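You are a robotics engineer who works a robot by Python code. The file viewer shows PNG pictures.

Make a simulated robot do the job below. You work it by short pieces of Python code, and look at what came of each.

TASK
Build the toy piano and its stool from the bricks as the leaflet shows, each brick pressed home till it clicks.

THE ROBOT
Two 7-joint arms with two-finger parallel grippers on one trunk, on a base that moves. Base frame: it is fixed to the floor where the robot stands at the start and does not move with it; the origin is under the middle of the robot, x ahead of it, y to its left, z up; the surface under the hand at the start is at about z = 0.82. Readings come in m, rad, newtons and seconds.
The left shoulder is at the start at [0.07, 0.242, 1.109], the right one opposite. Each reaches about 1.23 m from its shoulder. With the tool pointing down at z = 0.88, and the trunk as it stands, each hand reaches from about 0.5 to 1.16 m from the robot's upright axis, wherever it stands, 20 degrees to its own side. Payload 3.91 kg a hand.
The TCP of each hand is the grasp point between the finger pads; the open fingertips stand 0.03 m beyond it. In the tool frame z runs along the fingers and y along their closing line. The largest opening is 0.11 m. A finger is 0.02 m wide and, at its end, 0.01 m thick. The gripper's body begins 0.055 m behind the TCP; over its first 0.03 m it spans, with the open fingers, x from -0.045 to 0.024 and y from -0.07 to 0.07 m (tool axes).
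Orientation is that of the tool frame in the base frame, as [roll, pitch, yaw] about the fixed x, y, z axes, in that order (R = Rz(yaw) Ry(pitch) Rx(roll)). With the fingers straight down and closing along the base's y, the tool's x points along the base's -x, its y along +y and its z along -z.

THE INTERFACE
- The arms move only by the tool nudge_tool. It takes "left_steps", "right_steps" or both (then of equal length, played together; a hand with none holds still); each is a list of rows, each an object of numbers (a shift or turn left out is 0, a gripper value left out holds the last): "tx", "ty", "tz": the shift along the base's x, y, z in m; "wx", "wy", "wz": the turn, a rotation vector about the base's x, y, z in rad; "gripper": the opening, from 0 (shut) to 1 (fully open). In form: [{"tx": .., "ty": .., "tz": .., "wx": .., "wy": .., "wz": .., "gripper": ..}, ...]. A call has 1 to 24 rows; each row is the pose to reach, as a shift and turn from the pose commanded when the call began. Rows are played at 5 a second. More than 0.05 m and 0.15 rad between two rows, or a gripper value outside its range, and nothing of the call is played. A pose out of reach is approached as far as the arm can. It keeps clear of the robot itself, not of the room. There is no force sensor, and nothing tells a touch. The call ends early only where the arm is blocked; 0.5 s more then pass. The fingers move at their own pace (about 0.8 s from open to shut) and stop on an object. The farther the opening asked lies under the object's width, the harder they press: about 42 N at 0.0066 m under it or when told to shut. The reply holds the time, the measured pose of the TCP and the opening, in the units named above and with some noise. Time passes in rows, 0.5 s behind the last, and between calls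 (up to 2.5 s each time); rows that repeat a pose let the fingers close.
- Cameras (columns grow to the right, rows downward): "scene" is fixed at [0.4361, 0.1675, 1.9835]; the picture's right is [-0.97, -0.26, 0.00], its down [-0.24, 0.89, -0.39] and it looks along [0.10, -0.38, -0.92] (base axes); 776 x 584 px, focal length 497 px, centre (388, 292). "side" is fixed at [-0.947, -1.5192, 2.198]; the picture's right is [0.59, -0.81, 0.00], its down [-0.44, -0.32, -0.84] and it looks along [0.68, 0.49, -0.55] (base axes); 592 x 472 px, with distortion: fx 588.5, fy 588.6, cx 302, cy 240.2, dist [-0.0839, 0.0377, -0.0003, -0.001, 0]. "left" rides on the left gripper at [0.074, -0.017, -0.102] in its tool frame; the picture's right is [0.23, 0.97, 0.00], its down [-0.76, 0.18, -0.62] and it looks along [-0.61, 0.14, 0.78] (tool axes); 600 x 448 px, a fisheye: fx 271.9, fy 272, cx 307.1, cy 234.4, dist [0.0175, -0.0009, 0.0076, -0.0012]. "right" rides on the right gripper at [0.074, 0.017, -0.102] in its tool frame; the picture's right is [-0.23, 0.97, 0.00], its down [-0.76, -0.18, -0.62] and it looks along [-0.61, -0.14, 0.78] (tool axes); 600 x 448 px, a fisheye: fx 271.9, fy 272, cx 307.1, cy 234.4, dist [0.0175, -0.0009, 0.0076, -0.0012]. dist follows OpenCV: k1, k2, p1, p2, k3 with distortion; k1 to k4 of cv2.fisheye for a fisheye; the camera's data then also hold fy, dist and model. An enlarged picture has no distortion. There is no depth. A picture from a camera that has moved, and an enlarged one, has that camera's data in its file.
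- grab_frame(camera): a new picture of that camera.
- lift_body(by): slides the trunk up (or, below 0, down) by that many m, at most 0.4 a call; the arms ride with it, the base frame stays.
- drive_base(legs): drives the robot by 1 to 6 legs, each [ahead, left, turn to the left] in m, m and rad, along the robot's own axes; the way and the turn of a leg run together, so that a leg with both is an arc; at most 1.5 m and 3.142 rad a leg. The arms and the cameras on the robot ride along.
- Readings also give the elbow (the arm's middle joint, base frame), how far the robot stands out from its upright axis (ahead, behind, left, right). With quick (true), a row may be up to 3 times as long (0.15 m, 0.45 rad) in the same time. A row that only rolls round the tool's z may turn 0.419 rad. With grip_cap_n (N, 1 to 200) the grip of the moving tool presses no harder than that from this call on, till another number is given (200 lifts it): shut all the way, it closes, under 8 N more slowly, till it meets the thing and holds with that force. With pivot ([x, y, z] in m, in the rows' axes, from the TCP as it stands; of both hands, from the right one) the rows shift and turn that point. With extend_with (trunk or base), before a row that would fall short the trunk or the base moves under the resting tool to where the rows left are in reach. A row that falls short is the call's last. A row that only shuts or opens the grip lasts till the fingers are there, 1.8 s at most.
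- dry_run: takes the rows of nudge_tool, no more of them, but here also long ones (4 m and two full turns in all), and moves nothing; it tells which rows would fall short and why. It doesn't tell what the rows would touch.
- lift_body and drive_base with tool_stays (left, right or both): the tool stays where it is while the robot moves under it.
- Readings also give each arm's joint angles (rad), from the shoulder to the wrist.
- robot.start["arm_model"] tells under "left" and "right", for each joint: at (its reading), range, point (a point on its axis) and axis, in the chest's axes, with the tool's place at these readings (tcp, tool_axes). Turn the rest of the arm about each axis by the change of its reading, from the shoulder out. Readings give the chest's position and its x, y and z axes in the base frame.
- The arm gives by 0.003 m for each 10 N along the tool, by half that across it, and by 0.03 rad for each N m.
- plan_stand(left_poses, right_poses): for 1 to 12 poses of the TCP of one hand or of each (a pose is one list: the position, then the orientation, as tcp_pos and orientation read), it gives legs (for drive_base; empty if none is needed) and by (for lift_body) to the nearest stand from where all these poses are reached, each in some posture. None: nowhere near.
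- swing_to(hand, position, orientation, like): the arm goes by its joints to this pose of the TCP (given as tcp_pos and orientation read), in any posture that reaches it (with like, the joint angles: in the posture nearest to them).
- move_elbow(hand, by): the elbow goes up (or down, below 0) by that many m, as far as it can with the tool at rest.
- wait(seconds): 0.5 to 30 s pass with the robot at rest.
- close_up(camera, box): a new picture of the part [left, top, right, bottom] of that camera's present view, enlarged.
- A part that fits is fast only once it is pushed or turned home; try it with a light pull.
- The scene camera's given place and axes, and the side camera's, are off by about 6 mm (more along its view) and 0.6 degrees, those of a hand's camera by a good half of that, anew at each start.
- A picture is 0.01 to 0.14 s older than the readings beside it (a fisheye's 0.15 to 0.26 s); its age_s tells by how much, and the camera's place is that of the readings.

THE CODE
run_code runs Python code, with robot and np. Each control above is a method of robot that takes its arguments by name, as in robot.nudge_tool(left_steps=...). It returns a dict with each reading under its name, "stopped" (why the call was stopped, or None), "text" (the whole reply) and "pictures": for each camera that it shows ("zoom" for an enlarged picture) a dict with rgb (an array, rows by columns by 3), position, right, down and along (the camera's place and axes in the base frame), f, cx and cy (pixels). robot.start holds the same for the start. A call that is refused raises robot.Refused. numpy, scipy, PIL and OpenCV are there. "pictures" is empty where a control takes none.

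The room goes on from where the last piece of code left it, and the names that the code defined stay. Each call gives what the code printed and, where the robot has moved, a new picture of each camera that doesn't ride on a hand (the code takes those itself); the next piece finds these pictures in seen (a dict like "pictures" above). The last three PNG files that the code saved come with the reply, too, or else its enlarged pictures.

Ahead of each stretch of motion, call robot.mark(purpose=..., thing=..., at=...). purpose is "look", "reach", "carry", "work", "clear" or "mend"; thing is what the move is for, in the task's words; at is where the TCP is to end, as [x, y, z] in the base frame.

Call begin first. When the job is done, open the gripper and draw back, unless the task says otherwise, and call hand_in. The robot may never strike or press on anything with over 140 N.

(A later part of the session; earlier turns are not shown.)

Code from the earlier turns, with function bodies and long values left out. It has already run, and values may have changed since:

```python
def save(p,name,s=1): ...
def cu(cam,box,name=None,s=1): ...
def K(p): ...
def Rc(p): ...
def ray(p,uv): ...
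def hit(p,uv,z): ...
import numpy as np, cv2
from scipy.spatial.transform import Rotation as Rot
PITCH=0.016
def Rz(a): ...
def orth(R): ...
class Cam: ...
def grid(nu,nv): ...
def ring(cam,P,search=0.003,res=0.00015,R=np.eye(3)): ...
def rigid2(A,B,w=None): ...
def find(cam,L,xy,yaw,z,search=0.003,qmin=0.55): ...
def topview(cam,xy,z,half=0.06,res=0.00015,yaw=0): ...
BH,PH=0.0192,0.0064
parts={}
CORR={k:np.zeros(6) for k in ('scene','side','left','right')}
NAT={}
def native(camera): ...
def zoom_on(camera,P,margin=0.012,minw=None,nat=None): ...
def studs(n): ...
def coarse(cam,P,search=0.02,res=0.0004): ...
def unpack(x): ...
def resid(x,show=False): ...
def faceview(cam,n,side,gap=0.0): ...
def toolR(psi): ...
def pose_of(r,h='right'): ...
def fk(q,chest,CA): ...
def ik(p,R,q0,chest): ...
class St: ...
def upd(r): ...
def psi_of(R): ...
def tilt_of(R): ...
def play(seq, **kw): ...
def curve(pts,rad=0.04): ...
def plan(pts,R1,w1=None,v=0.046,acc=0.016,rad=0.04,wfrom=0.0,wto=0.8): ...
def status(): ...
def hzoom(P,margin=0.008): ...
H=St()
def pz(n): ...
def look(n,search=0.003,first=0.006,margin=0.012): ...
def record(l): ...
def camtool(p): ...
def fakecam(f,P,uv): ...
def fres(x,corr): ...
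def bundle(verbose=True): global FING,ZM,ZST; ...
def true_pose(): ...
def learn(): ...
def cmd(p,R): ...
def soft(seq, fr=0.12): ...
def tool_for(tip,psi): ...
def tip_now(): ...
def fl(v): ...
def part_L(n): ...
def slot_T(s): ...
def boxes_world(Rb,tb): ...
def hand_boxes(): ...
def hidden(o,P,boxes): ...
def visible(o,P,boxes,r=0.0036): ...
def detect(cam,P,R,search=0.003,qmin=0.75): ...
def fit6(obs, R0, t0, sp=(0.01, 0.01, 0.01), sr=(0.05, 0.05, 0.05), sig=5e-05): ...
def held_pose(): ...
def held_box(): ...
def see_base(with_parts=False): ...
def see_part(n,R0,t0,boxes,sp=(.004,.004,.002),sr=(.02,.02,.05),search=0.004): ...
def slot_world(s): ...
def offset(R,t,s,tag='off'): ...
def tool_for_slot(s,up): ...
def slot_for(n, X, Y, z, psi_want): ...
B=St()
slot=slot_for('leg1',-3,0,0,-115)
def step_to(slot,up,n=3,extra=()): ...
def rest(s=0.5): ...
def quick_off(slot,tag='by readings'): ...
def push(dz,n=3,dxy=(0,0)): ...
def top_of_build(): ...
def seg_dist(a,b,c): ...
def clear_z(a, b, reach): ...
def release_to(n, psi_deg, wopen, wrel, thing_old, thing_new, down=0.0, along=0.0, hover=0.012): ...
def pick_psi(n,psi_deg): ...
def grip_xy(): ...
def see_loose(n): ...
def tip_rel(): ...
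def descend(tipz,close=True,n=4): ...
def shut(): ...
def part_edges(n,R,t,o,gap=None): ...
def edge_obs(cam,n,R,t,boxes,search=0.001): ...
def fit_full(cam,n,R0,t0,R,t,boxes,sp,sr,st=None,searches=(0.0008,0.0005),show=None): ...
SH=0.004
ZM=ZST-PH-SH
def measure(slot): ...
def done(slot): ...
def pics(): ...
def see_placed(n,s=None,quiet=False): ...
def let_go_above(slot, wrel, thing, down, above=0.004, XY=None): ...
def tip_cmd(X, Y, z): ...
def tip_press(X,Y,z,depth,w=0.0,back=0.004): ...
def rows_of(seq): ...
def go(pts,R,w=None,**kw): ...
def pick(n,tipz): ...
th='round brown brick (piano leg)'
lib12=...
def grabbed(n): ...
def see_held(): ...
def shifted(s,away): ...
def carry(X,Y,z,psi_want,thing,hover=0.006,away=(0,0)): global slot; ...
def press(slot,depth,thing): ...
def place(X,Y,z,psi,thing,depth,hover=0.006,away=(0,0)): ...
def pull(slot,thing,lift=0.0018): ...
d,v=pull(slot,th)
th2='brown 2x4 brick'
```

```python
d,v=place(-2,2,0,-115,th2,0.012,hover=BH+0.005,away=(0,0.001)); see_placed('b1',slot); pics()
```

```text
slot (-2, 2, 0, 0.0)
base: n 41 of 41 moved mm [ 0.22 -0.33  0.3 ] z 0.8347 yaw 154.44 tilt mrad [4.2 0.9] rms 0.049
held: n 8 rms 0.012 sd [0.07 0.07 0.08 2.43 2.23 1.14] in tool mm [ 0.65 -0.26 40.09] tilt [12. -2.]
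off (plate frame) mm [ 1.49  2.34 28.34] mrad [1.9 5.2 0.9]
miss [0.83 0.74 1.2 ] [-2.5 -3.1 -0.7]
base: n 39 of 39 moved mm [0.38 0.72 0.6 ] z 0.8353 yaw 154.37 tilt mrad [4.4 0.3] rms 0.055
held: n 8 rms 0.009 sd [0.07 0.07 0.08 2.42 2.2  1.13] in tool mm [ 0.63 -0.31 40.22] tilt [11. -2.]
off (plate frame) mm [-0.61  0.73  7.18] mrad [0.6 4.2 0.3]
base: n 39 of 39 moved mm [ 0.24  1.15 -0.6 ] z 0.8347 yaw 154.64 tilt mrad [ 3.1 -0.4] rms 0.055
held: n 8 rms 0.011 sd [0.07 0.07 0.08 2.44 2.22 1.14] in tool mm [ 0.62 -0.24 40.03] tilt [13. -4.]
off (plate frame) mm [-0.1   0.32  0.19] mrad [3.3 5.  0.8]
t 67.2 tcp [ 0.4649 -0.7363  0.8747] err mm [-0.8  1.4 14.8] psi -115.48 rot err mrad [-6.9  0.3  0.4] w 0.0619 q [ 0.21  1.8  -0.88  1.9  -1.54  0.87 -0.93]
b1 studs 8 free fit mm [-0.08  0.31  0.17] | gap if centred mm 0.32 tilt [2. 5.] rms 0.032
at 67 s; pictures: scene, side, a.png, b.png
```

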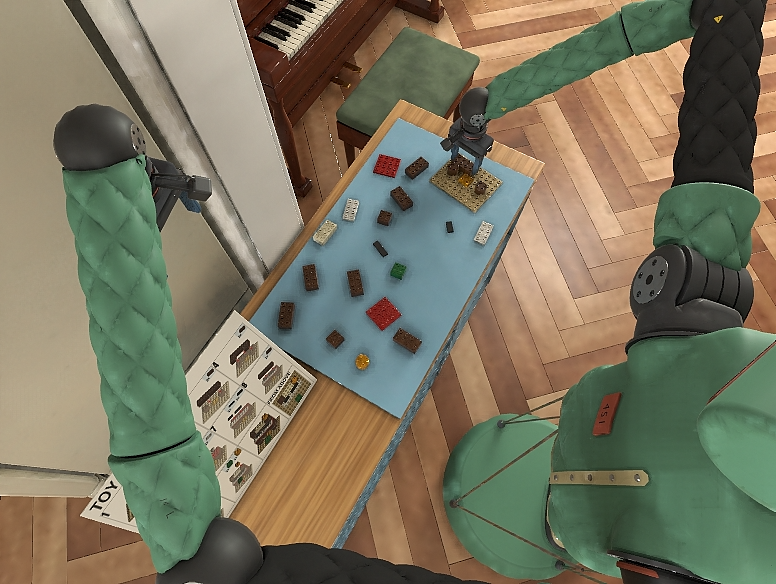

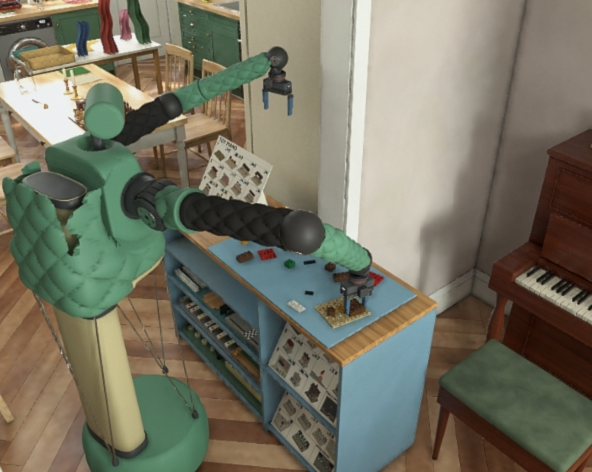

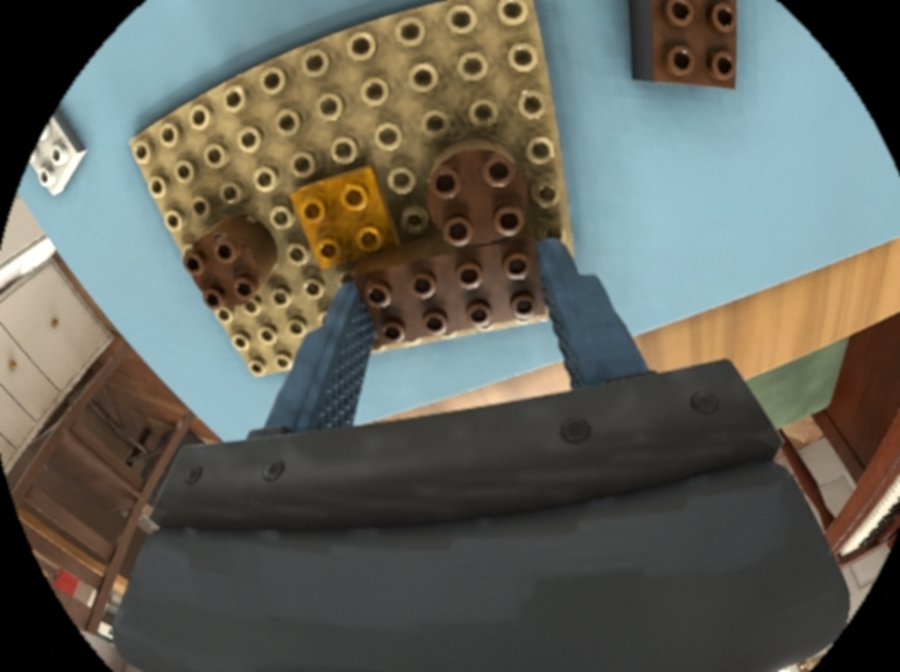

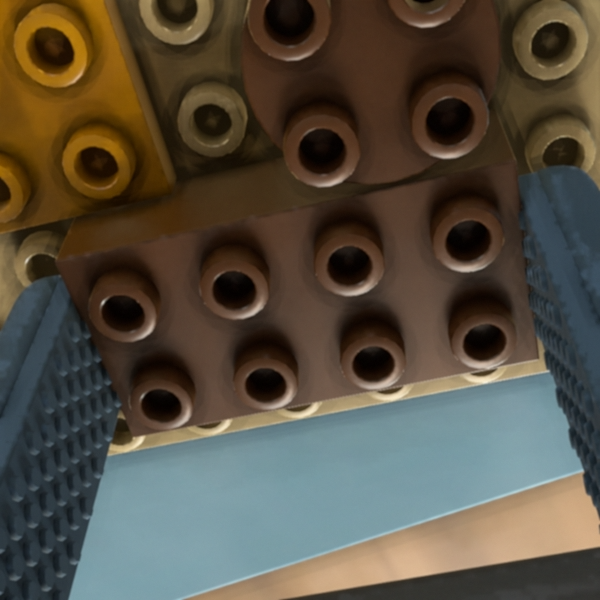

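```python
see_placed('leg1'); see_placed('oplate'); see_placed('leg2')
for cam,L,uv in B.obs:
    P=L@B.R.T+B.t; e=(cam.hit(uv,P[:,2])-P)@B.R*1e3; print(round(cam.f),len(L),e.mean(0).round(3),e.std(0).round(3))
```

```text
leg1 studs 4 free fit mm [-0.    0.05  0.32] | gap if centred mm 0.39 tilt [-0. -2.] rms 0.02
oplate studs 4 free fit mm [ 0.14  0.   -0.18] | gap if centred mm -0.01 tilt [ 3. -2.] rms 0.018
leg2 studs 4 free fit mm [-0.07  0.01  0.09] | gap if centred mm 0.03 tilt [-2.  3.] rms 0.003
562 10 [ 0.021 -0.019 -0.   ] [0.025 0.016 0.   ]
754 10 [-0.014  0.     0.   ] [0.042 0.054 0.   ]
612 10 [-0.03  0.06  0.  ] [0.082 0.079 0.   ]
682 9 [-0.011 -0.034  0.   ] [0.067 0.119 0.   ]
at 67 s; pictures: 378_zoom.png, 379_zoom.png, 380_zoom.png
```

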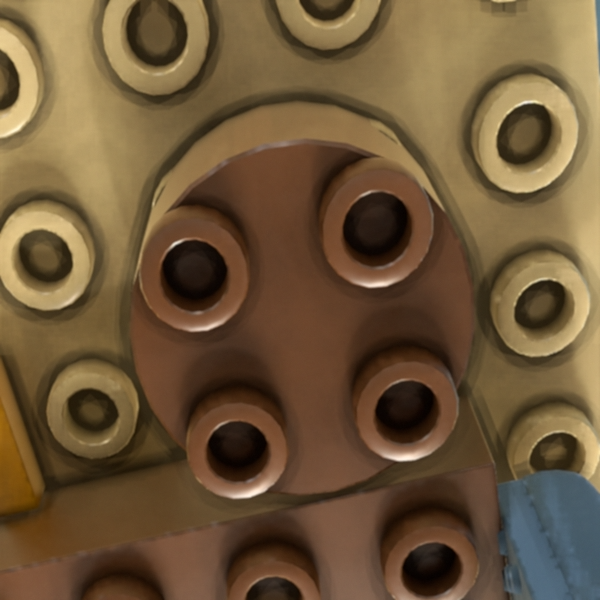

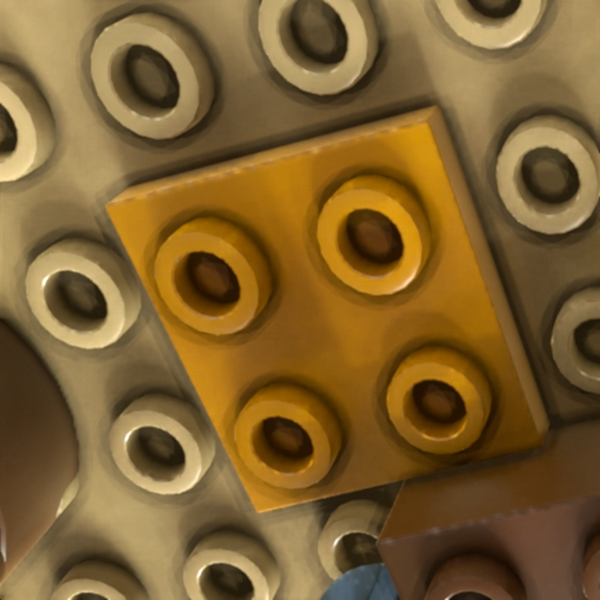

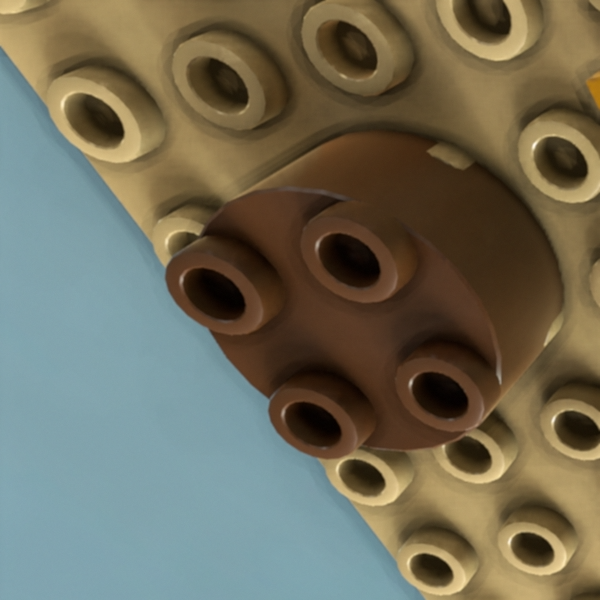

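```python
def pick_exact(n,tipz,tol=0.0006):
    see_loose(n); tip_rel(); descend(tipz+0.0006,close=False); rest(); see_loose(n); d=tip_rel()
    descend(tipz,close=True,n=1); grabbed(n); rest(); see_held(); print('opening',H.w)
d,v=pull(slot,th2); assert d[2]<0.0006
done(slot)
release_to('b7',-18,0.046,0.070,th2,th2,down=0.0018,along=-0.0117); pick_exact('b7',0.0125); pics()
```

```text
base: n 39 of 39 moved mm [ 0.28 -0.11  2.73] z 0.8374 yaw 154.47 tilt mrad [  4.1 -10. ] rms 0.054
held: n 8 rms 0.010 sd [0.07 0.07 0.08 2.42 2.21 1.12] in tool mm [ 0.62 -0.3  40.15] tilt [12. -3.]
off (plate frame) mm [-0.04  0.32  0.05] mrad [3.9 4.8 0.7]
t 74.0 tcp [ 0.5035 -0.2053  0.8925] err mm [-1.9 -1.4  3. ] psi -18.48 rot err mrad [-2.8  2.  -0.8] w 0.0463 q [ 0.61  0.91 -0.98  2.35 -2.13  1.77 -1.61]
loose b7 n 8 rms 0.008 sd [0.07 0.06 0.11 1.74 1.67 0.6 ] d [-0.31  1.07  0.26] dyaw 0.09
tip from the grip point: tool x,y [-1.9   0.74] over the mat 34.52 yaw err mrad -2.1 tilt [-3.6 -3.8]
loose b7 n 8 rms 0.014 sd [0.07 0.06 0.1  1.68 1.59 0.62] d [-1.62 -0.82  0.92] dyaw -0.03
tip from the grip point: tool x,y [-0.01  0.63] over the mat 13.72 yaw err mrad -3.0 tilt [-1.7 -4.3]
held: n 8 rms 0.019 sd [0.1  0.08 0.13 2.81 2.43 0.67] in tool mm [12.76 -0.37 40.98] tilt [3. 5.]
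opening 0.0303
at 77 s; pictures: scene, side, a.png, b.png
```

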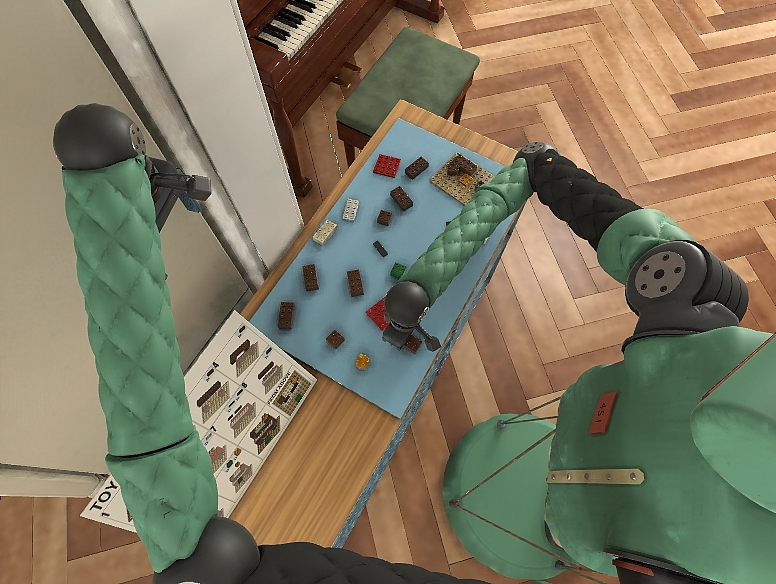

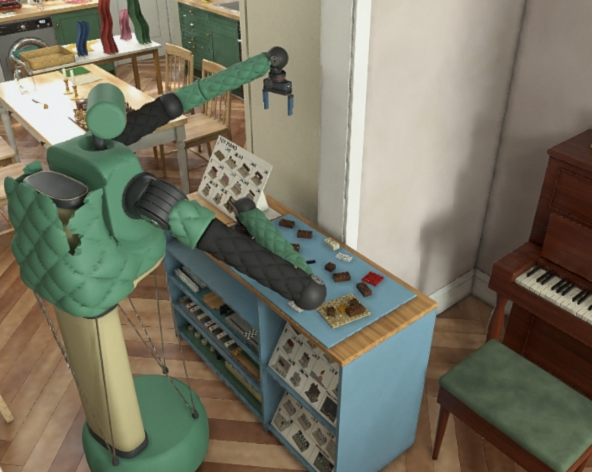

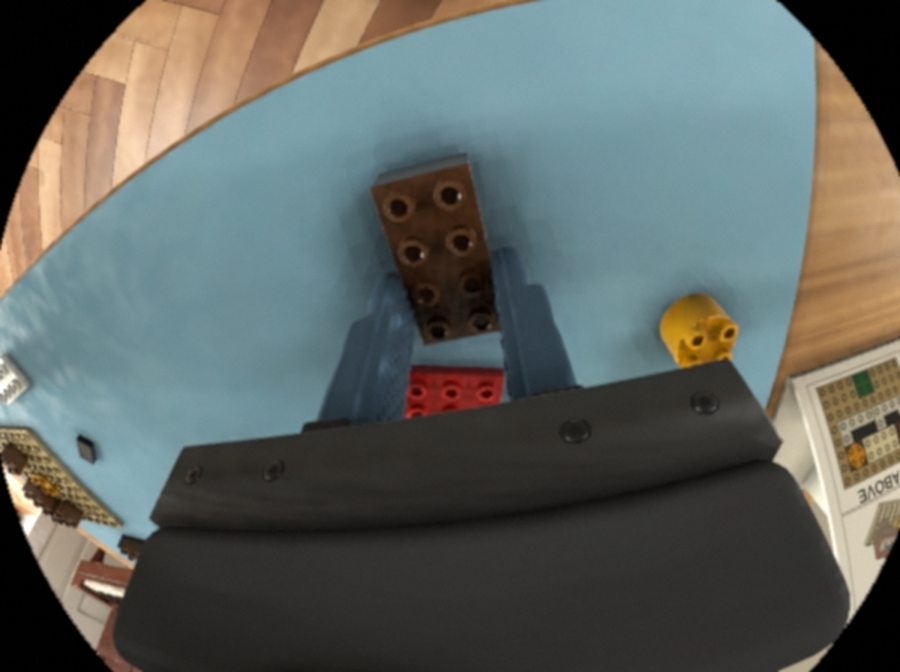

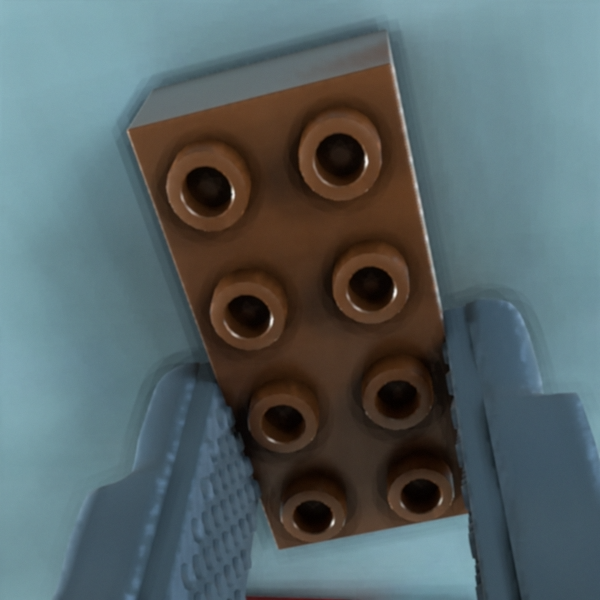

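```python
d,v=place(2,2,0,-25,th2,0.012,hover=BH+0.005,away=(0.0009,0.0009)); see_placed('b1'); see_placed('b7',slot); pics()
```

```text
slot (2, 2, 0, 0.0)
base: n 31 of 31 moved mm [-1.57 -0.37  0.37] z 0.8347 yaw 154.44 tilt mrad [ 1.6 -1.1] rms 0.037
held: n 8 rms 0.020 sd [0.09 0.09 0.13 2.77 2.48 0.68] in tool mm [12.73 -0.43 41.18] tilt [4. 6.]
off (plate frame) mm [-0.49 -0.61 26.92] mrad [ 7.8  3.3 -1.1]
miss [ 1.2  -0.27  2.13] [ 3.3 -1.7 -0.3]
base: n 28 of 28 moved mm [ 1.12 -0.51  0.89] z 0.8356 yaw 154.31 tilt mrad [1.4 1.4] rms 0.03
held: n 8 rms 0.076 sd [0.2  0.18 0.28 4.63 4.7  1.08] in tool mm [11.26 -0.87 42.42] tilt [-24.   0.]
off (plate frame) mm [-0.44  0.73  7.29] mrad [-11.5 -28.7   2.1]
miss [-0.21 -0.67 -2.09] [1.2 0.9 1.9]
base: n 28 of 28 moved mm [-0.59  0.78 -0.25] z 0.8354 yaw 154.26 tilt mrad [1.3 0.2] rms 0.039
held: n 8 rms 0.078 sd [0.2  0.19 0.28 4.65 4.77 1.08] in tool mm [11.1  -0.88 42.48] tilt [-21.   2.]
off (plate frame) mm [-0.23  2.01  5.07] mrad [2.7 3.2 3. ]
miss [-0.42  0.44 -0.47] [-3.9 -0.5 -2.7]
base: n 28 of 28 moved mm [ 0.01  0.33 -0.86] z 0.8345 yaw 154.41 tilt mrad [0.4 1.1] rms 0.037
held: n 8 rms 0.078 sd [0.2  0.19 0.29 4.76 4.81 1.09] in tool mm [11.07 -0.91 42.55] tilt [-20.   1.]
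off (plate frame) mm [1.21 1.07 6.91] mrad [ 2.   1.2 -6.4]
not lined up
b1 hidden
b7 studs 6 free fit mm [1.7  0.8  7.71] | gap if centred mm 5.75 tilt [28. 42.] rms 0.083
at 86 s; pictures: scene, side, a.png, b.png
```

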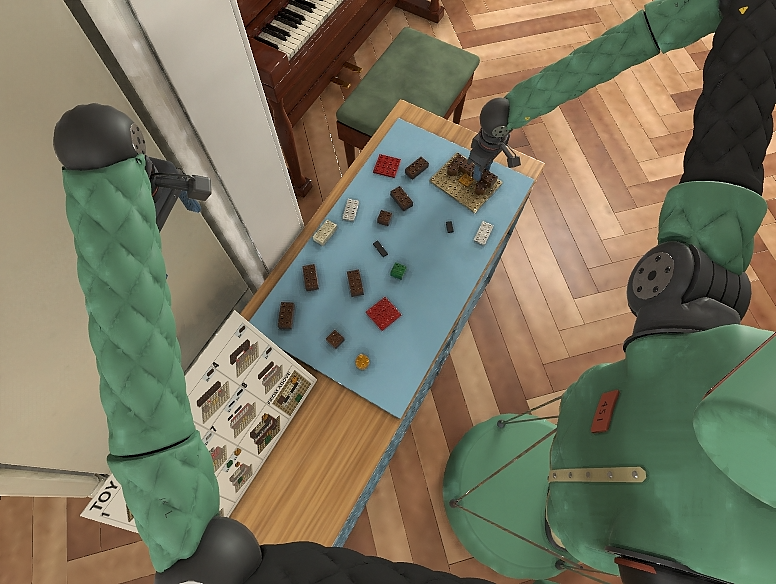

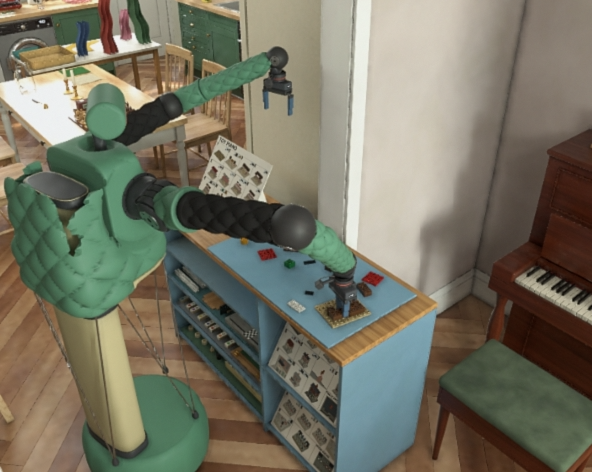

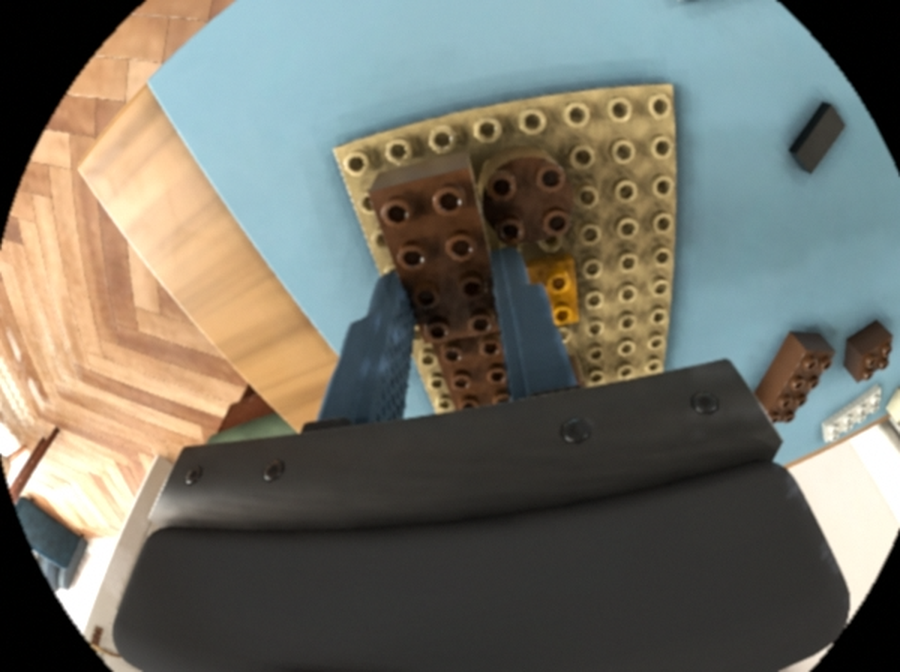

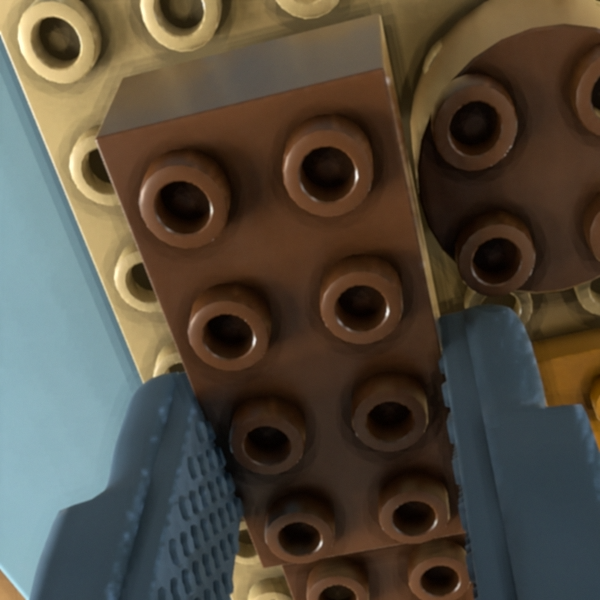

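```python
def see_held_free():
    n=H.held; R0,t0=held_pose(); p,Rt=true_pose(); R,t=see_part(n,R0,t0,hand_boxes(),sp=(.005,.005,.005),sr=(.1,.1,.05)); H.hR,H.ht=Rt.T@R,Rt.T@(t-p); H.hR0=H.hR.copy()
    print('held (free):',see_part.info,'in tool mm',(H.ht*1e3).round(2),'tilt',(H.hR[:2,2]*1e3).round(0)); return R,t
R,t=see_held_free(); offset(R,t,slot); print('tool tilt',(tilt_of(true_pose()[1])*1e3).round(1))
for a in(-1,1):
    for b in(-1,1): print((B.R.T@(t+R@[a*.03165,b*.01565,0]-B.t)*1e3).round(2),(B.R.T@(t+R@[a*.03165,b*.01565,BH]-B.t)*1e3).round(2))
native('side'); c=zoom_on('side',slot_world(slot)[1]+[0,0,.02],0.05); save(c.p,'a.png',2)
```

```text
held (free): n 8 rms 0.024 sd [0.1  0.09 0.15 2.7  2.34 0.68] in tool mm [13.89 -0.09 39.48] tilt [-79. -16.]
off (plate frame) mm [4.09 0.25 9.92] mrad [-15.2 -57.4  -6. ]
tool tilt [-10.9 -18.5]
[ 4.39 16.78  8.34] [ 3.29 17.07 27.51]
[ 4.6  48.07  7.87] [ 3.5  48.37 27.04]
[67.59 16.42 11.97] [66.49 16.72 31.14]
[67.79 47.72 11.5 ] [66.69 48.01 30.67]
at 86 s; pictures: a.png
```

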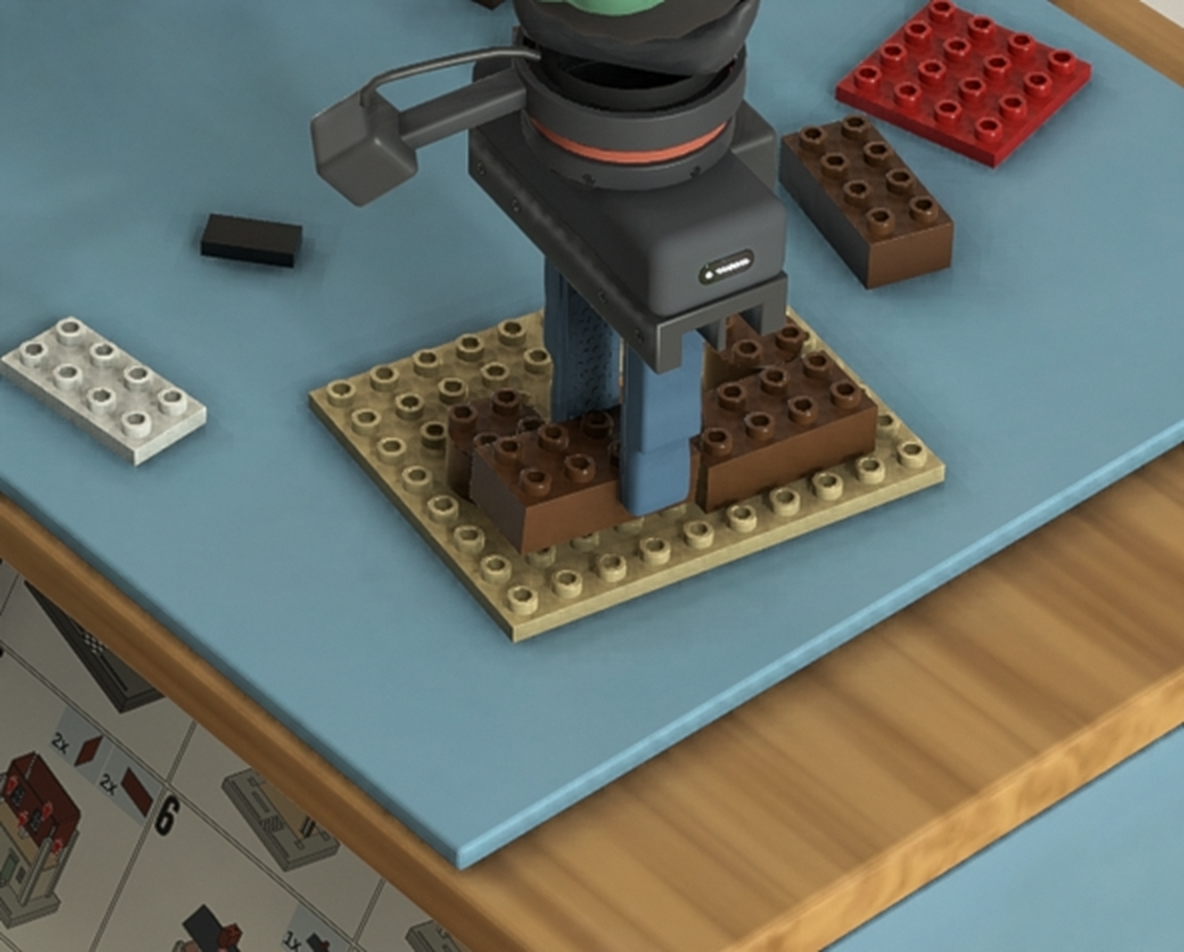

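```python
robot.mark(purpose='mend',thing=th2+': level it over its studs',at=fl(tool_for_slot(slot,SH+0.0025)[0]))
step_to(shifted(slot,(0.0008,0.0008)),SH+0.0025,4); d,v=measure(slot); pics()
```

```text
miss [0.61 0.6  1.99] [5.2 1.4 1. ]
base: n 28 of 28 moved mm [0.73 0.88 1.51] z 0.836 yaw 154.37 tilt mrad [2.2 1.9] rms 0.036
held: n 8 rms 0.022 sd [0.1  0.09 0.13 2.45 2.16 0.68] in tool mm [13.95 -0.05 39.34] tilt [-79. -16.]
off (plate frame) mm [1.09 0.97 7.25] mrad [-6.4 -3.1  1.7]
at 88 s; pictures: scene, side, a.png, b.png
```

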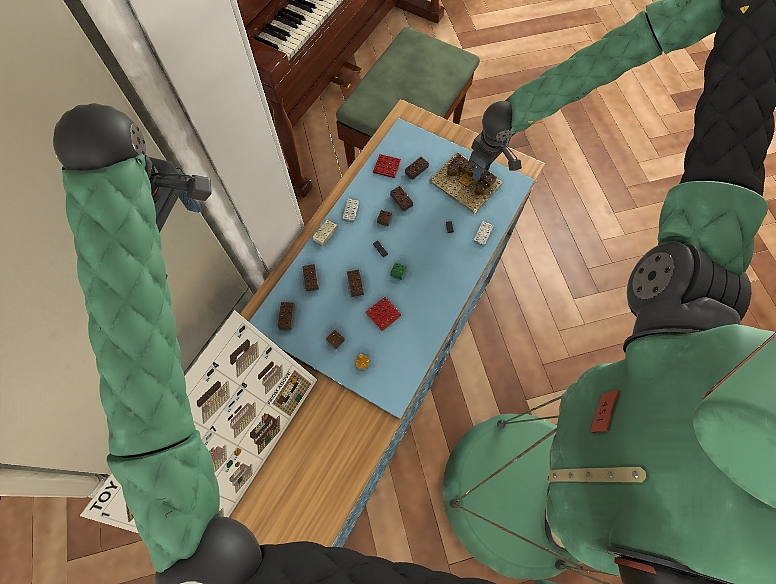

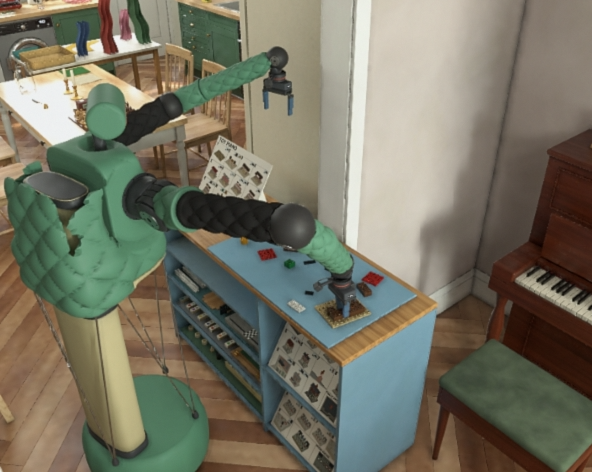

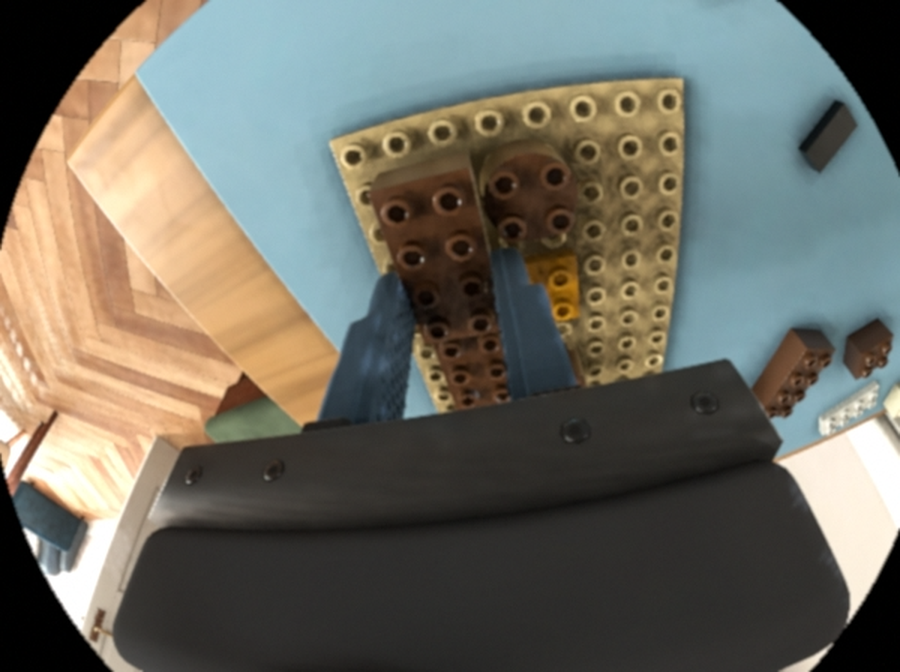

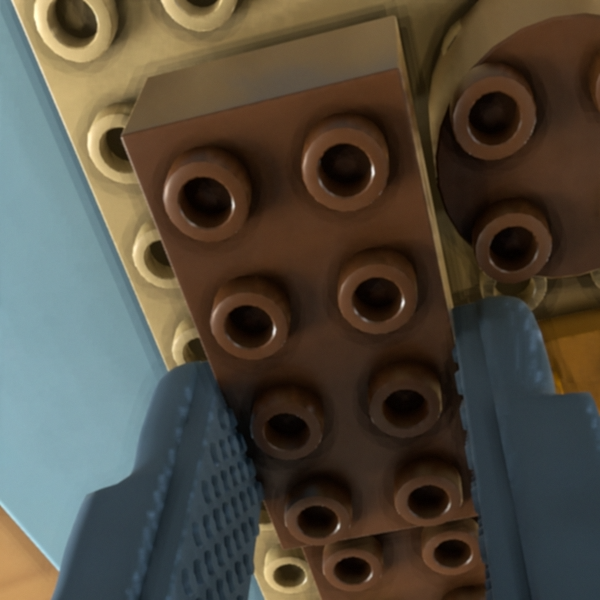

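```python
see_held0=see_held
def see_held():
    R,t=see_held0()
    if H.held[0]!='t' and float(see_part.info.split()[3])>0.033: R,t=see_held_free()
    return R,t
d,v=press(slot,0.010,th2); see_placed('b7',slot); pics()
```

```text
base: n 26 of 26 moved mm [ 0.8  -3.36 -0.88] z 0.8351 yaw 154.32 tilt mrad [-1.4  2.1] rms 0.033
held: n 8 rms 0.022 sd [0.1  0.09 0.13 2.46 2.16 0.7 ] in tool mm [13.93 -0.11 39.49] tilt [-79. -16.]
off (plate frame) mm [-0.03  0.03 -0.13] mrad [ 1.5 -0.5  0.5]
t 89.9 tcp [ 0.4156 -0.7123  0.8762] err mm [-1.8  0.1 13.8] psi -25.24 rot err mrad [ 3.4 -0.7  0.4] w 0.0303 q [ 0.36  1.87 -1.09  2.05 -1.74  0.76 -2.33]
b7 studs 8 free fit mm [-0.02 -0.04 -0.04] | gap if centred mm -0.02 tilt [-1. -2.] rms 0.021
at 90 s; pictures: scene, side, a.png, b.png
```

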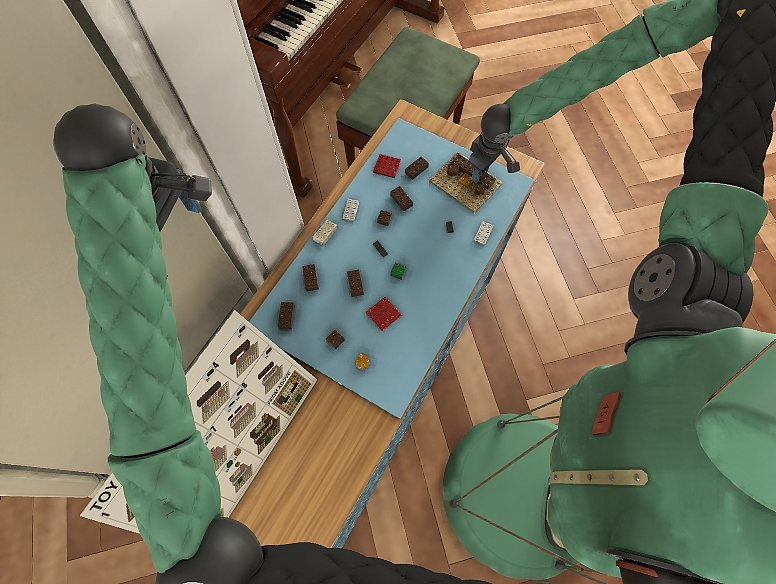

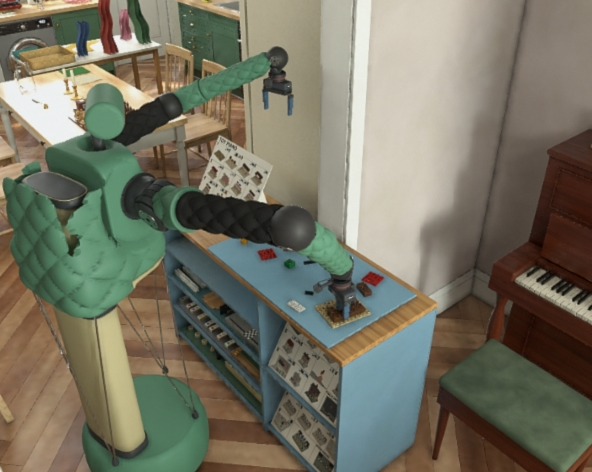

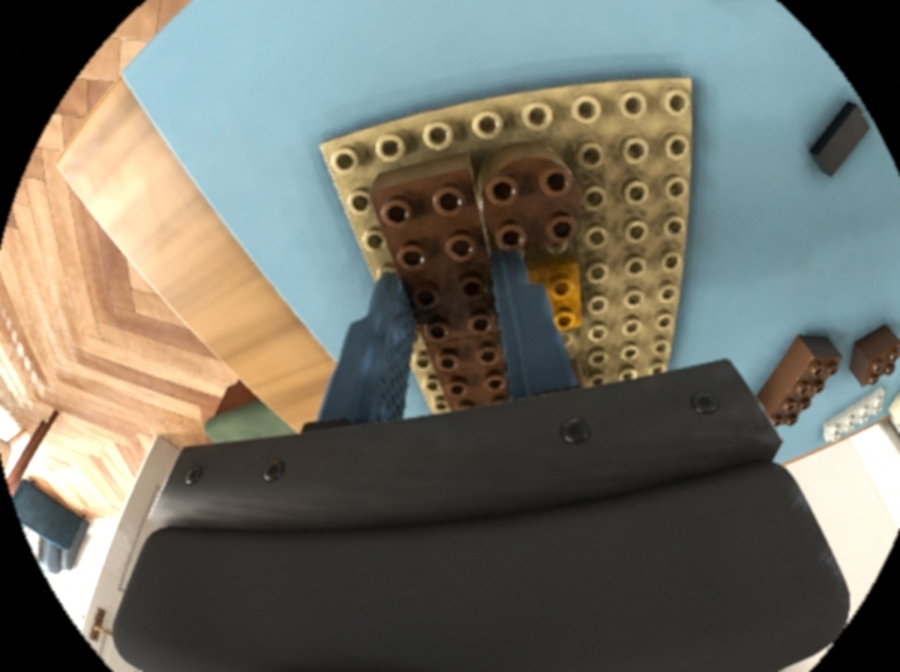

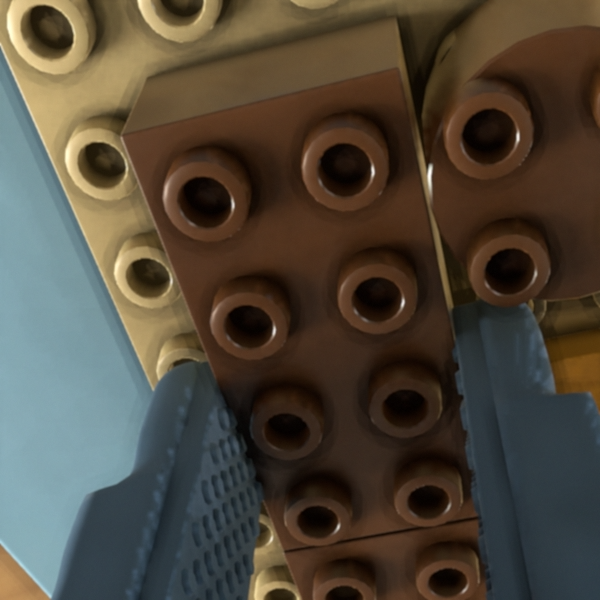

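```python
def tri(rays):
    A=np.zeros((3,3)); b=np.zeros(3)
    for o,d in rays:
        d=d/np.linalg.norm(d); M=np.eye(3)-np.outer(d,d); A+=M; b+=M@o
    return np.linalg.solve(A,b)
cs=Cam(native('scene'),CORR['scene']); pz_=dict(NAT['side']); pz_.update(f=2532.4,fy=2532.4,cx=564.2,cy=498.3); cd=Cam(pz_,CORR['side'])
def rr(c,uv): return c.t,c.R@np.array([(uv[0]-c.cx)/c.f,(uv[1]-c.cy)/c.fy,1])
for a,b in(((237,310.5),(436,177)),((317.5,379),(325,450)),((80.5,514),(205,51))): print('leaflet',tri([rr(cs,a),rr(cd,b)]).round(3))
print('stand foot',cd.hit((476,390),0.825).round(3))
print('table far edge',cs.hit([(401,100),(241,310)],0.825).round(3))
print('wall foot',cs.hit([(303,225),(268,275),(243,292)],0.0).round(3))
for n in('b6','b5','b4','cream','w1','s2','oround'): print(n,parts[n]['xy'].round(3),np.degrees(parts[n]['yaw']).round(0))
```

```text
leaflet [ 0.814 -0.096  1.085]
leaflet [ 0.672 -0.057  0.825]
leaflet [0.928 0.312 1.076]
stand foot [[ 0.854 -0.108  0.825]]
table far edge [[ 0.699 -0.937  0.825]
 [ 0.912 -0.173  0.825]]
wall foot [[ 1.129 -0.875 -0.   ]
 [ 1.194 -0.595  0.   ]
 [ 1.27  -0.49   0.   ]]
b6 [ 0.794 -0.185] 102.0
b5 [ 0.769 -0.298] 116.0
b4 [ 0.655 -0.313] 117.0
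cream [ 0.774 -0.432] 72.0
w1 [ 0.731 -0.52 ] 94.0
s2 [ 0.659 -0.158] 153.0
oround [ 0.58  -0.122] 163.0
at 90 s; pictures: none, as the robot has not moved
```

```python
def step_to(slot,up,n=3):
    learn(); p,R=tool_for_slot(slot,up); pc,Rc_=cmd(p,R); v=Rot.from_matrix(Rc_@H.cR.T).as_rotvec(); dz=H.cp[2]-pc[2]
    if n>=4 and dz>0.012: fr=[(0.8,0.0015/dz),(1,0.004/dz),(1,0.008/dz),(1,0.65),(1,0.92),(1,1)]   # sideways first, then down past the neighbours
    else: fr=[(.8,.6),(1,.93),(1,1)]
    play([(H.cp+(pc-H.cp)*[g,g,f],Rot.from_rotvec(v*g).as_matrix()@H.cR,H.cw) for g,f in fr])
d,v=pull(slot,th2); assert d[2]<0.0006
done(slot)
release_to('b2',-121,0.046,0.036,th2,th2,down=0.0018); pick('b2',0.009); pics()
```

```text
base: n 28 of 28 moved mm [-1.46  1.13  0.54] z 0.8357 yaw 154.48 tilt mrad [0.9 1.6] rms 0.034
held: n 8 rms 0.018 sd [0.1  0.09 0.13 2.42 2.15 0.68] in tool mm [13.89 -0.06 39.44] tilt [-79. -16.]
off (plate frame) mm [-0.07 -0.02 -0.17] mrad [0.2 0.4 0.7]
t 96.5 tcp [ 0.591  -0.6996  0.892 ] err mm [-2.   0.8  2.5] psi -121.33 rot err mrad [0.7 3.4 0.5] w 0.0462 q [ 0.45  1.52 -0.79  1.78 -1.7   1.25 -0.76]
loose b2 n 8 rms 0.013 sd [0.07 0.07 0.12 1.63 1.67 0.62] d [-0.98  0.37 -0.28] dyaw 0.0
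tip from the grip point: tool x,y [-2.05  0.63] over the mat 33.07 yaw err mrad -1.0 tilt [-3.2  8. ]
held: n 8 rms 0.014 sd [0.1  0.09 0.13 2.26 2.47 0.65] in tool mm [ 1.89 -0.26 39.14] tilt [ 6. -4.]
opening 0.0304
at 98 s; pictures: scene, side, a.png, b.png
```

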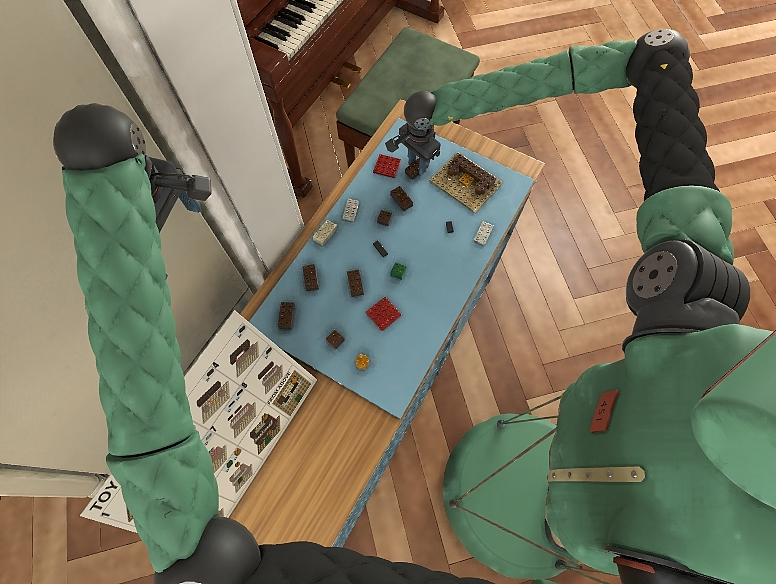

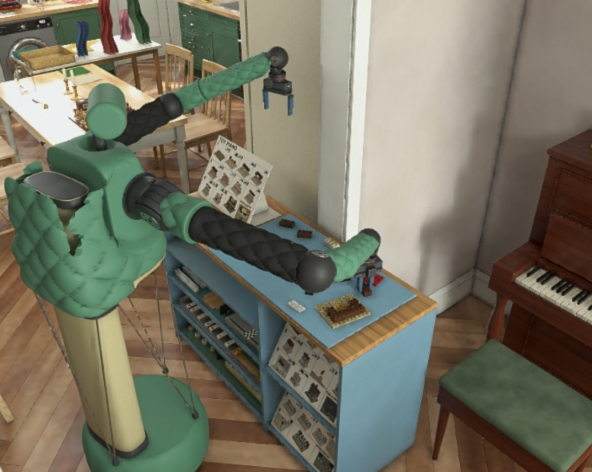

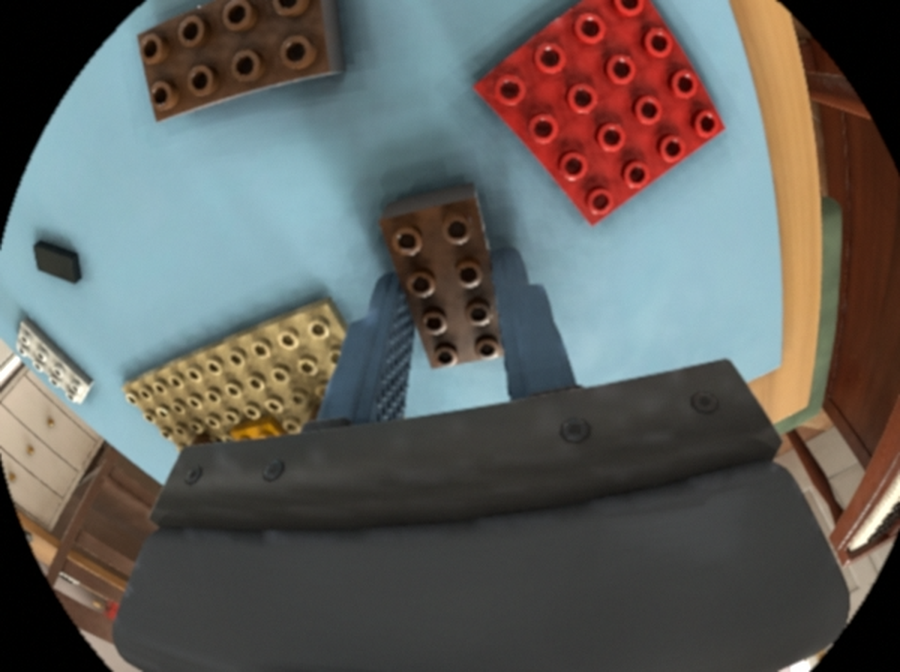

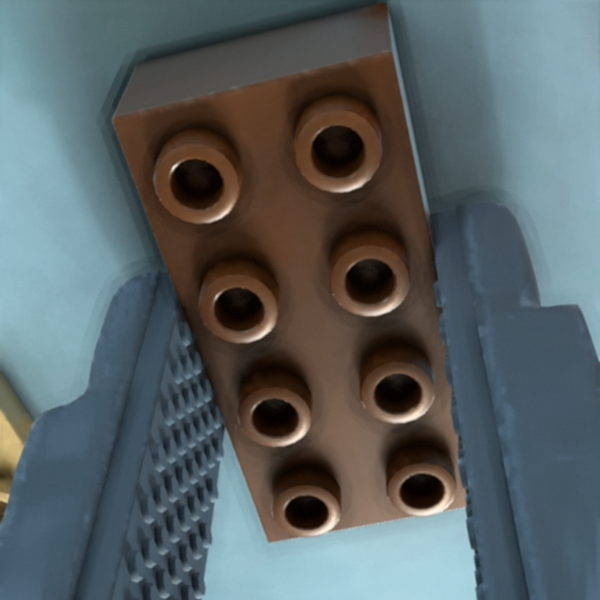

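```python
def place(X,Y,z,psi,thing,depth,hover=0.006,away=(0,0)):
    d,v=carry(X,Y,z,psi,thing,hover,away); aw=np.array(away)
    if not(np.hypot(*d[:2])<0.0013 and d[2]<SH+0.008 and abs(v[2])<0.012):
        step_to(shifted(slot,away),SH+0.003,4); d,v=measure(slot)
        if d[2]>SH+0.0055 or np.hypot(*(d[:2]-aw))>0.0016 or np.abs(v).max()>0.016: print('not lined up'); return None,None
    return press(slot,depth,thing)
d,v=place(-3,1,BH,-115,th2,0.012); see_placed('b2',slot); pics()
```

```text
slot (-3, 1, 0.0192, 1.5707963267948966)
base: n 34 of 34 moved mm [0.71 0.85 0.7 ] z 0.8351 yaw 154.57 tilt mrad [2.2 0.8] rms 0.053
held: n 8 rms 0.018 sd [0.09 0.1  0.14 2.24 2.57 0.66] in tool mm [ 1.92 -0.23 39.01] tilt [ 6. -4.]
off (plate frame) mm [ 0.92  1.87 10.63] mrad [ 2.6  2.5 -4.1]
base: n 34 of 34 moved mm [-0.31 -1.23 -0.01] z 0.835 yaw 154.56 tilt mrad [ 1.4 -0.8] rms 0.053
held: n 8 rms 0.016 sd [0.09 0.1  0.14 2.22 2.54 0.66] in tool mm [ 1.95 -0.26 39.06] tilt [ 5. -4.]
off (plate frame) mm [-0.99 -1.08  6.83] mrad [ 1.5 -1.3  5.1]
base: n 34 of 34 moved mm [ 0.44  1.41 -0.41] z 0.8346 yaw 154.41 tilt mrad [ 2.3 -0.8] rms 0.056
held: n 8 rms 0.020 sd [0.09 0.1  0.14 2.26 2.6  0.66] in tool mm [ 1.89 -0.28 38.99] tilt [ 7. -2.]
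off (plate frame) mm [-0.07  0.25  0.12] mrad [ 0.8  3.4 -0.3]
t 104.3 tcp [ 0.484  -0.7307  0.8936] err mm [-2.2 -0.8 15.4] psi -115.77 rot err mrad [-6.8  1.2 -3.4] w 0.0304 q [ 0.41  1.75 -0.97  1.9  -1.58  0.98 -0.91]
b2 studs 8 free fit mm [-0.06  0.25  0.18] | gap if centred mm 0.44 tilt [-2.  3.] rms 0.029
at 104 s; pictures: scene, side, a.png, b.png
```

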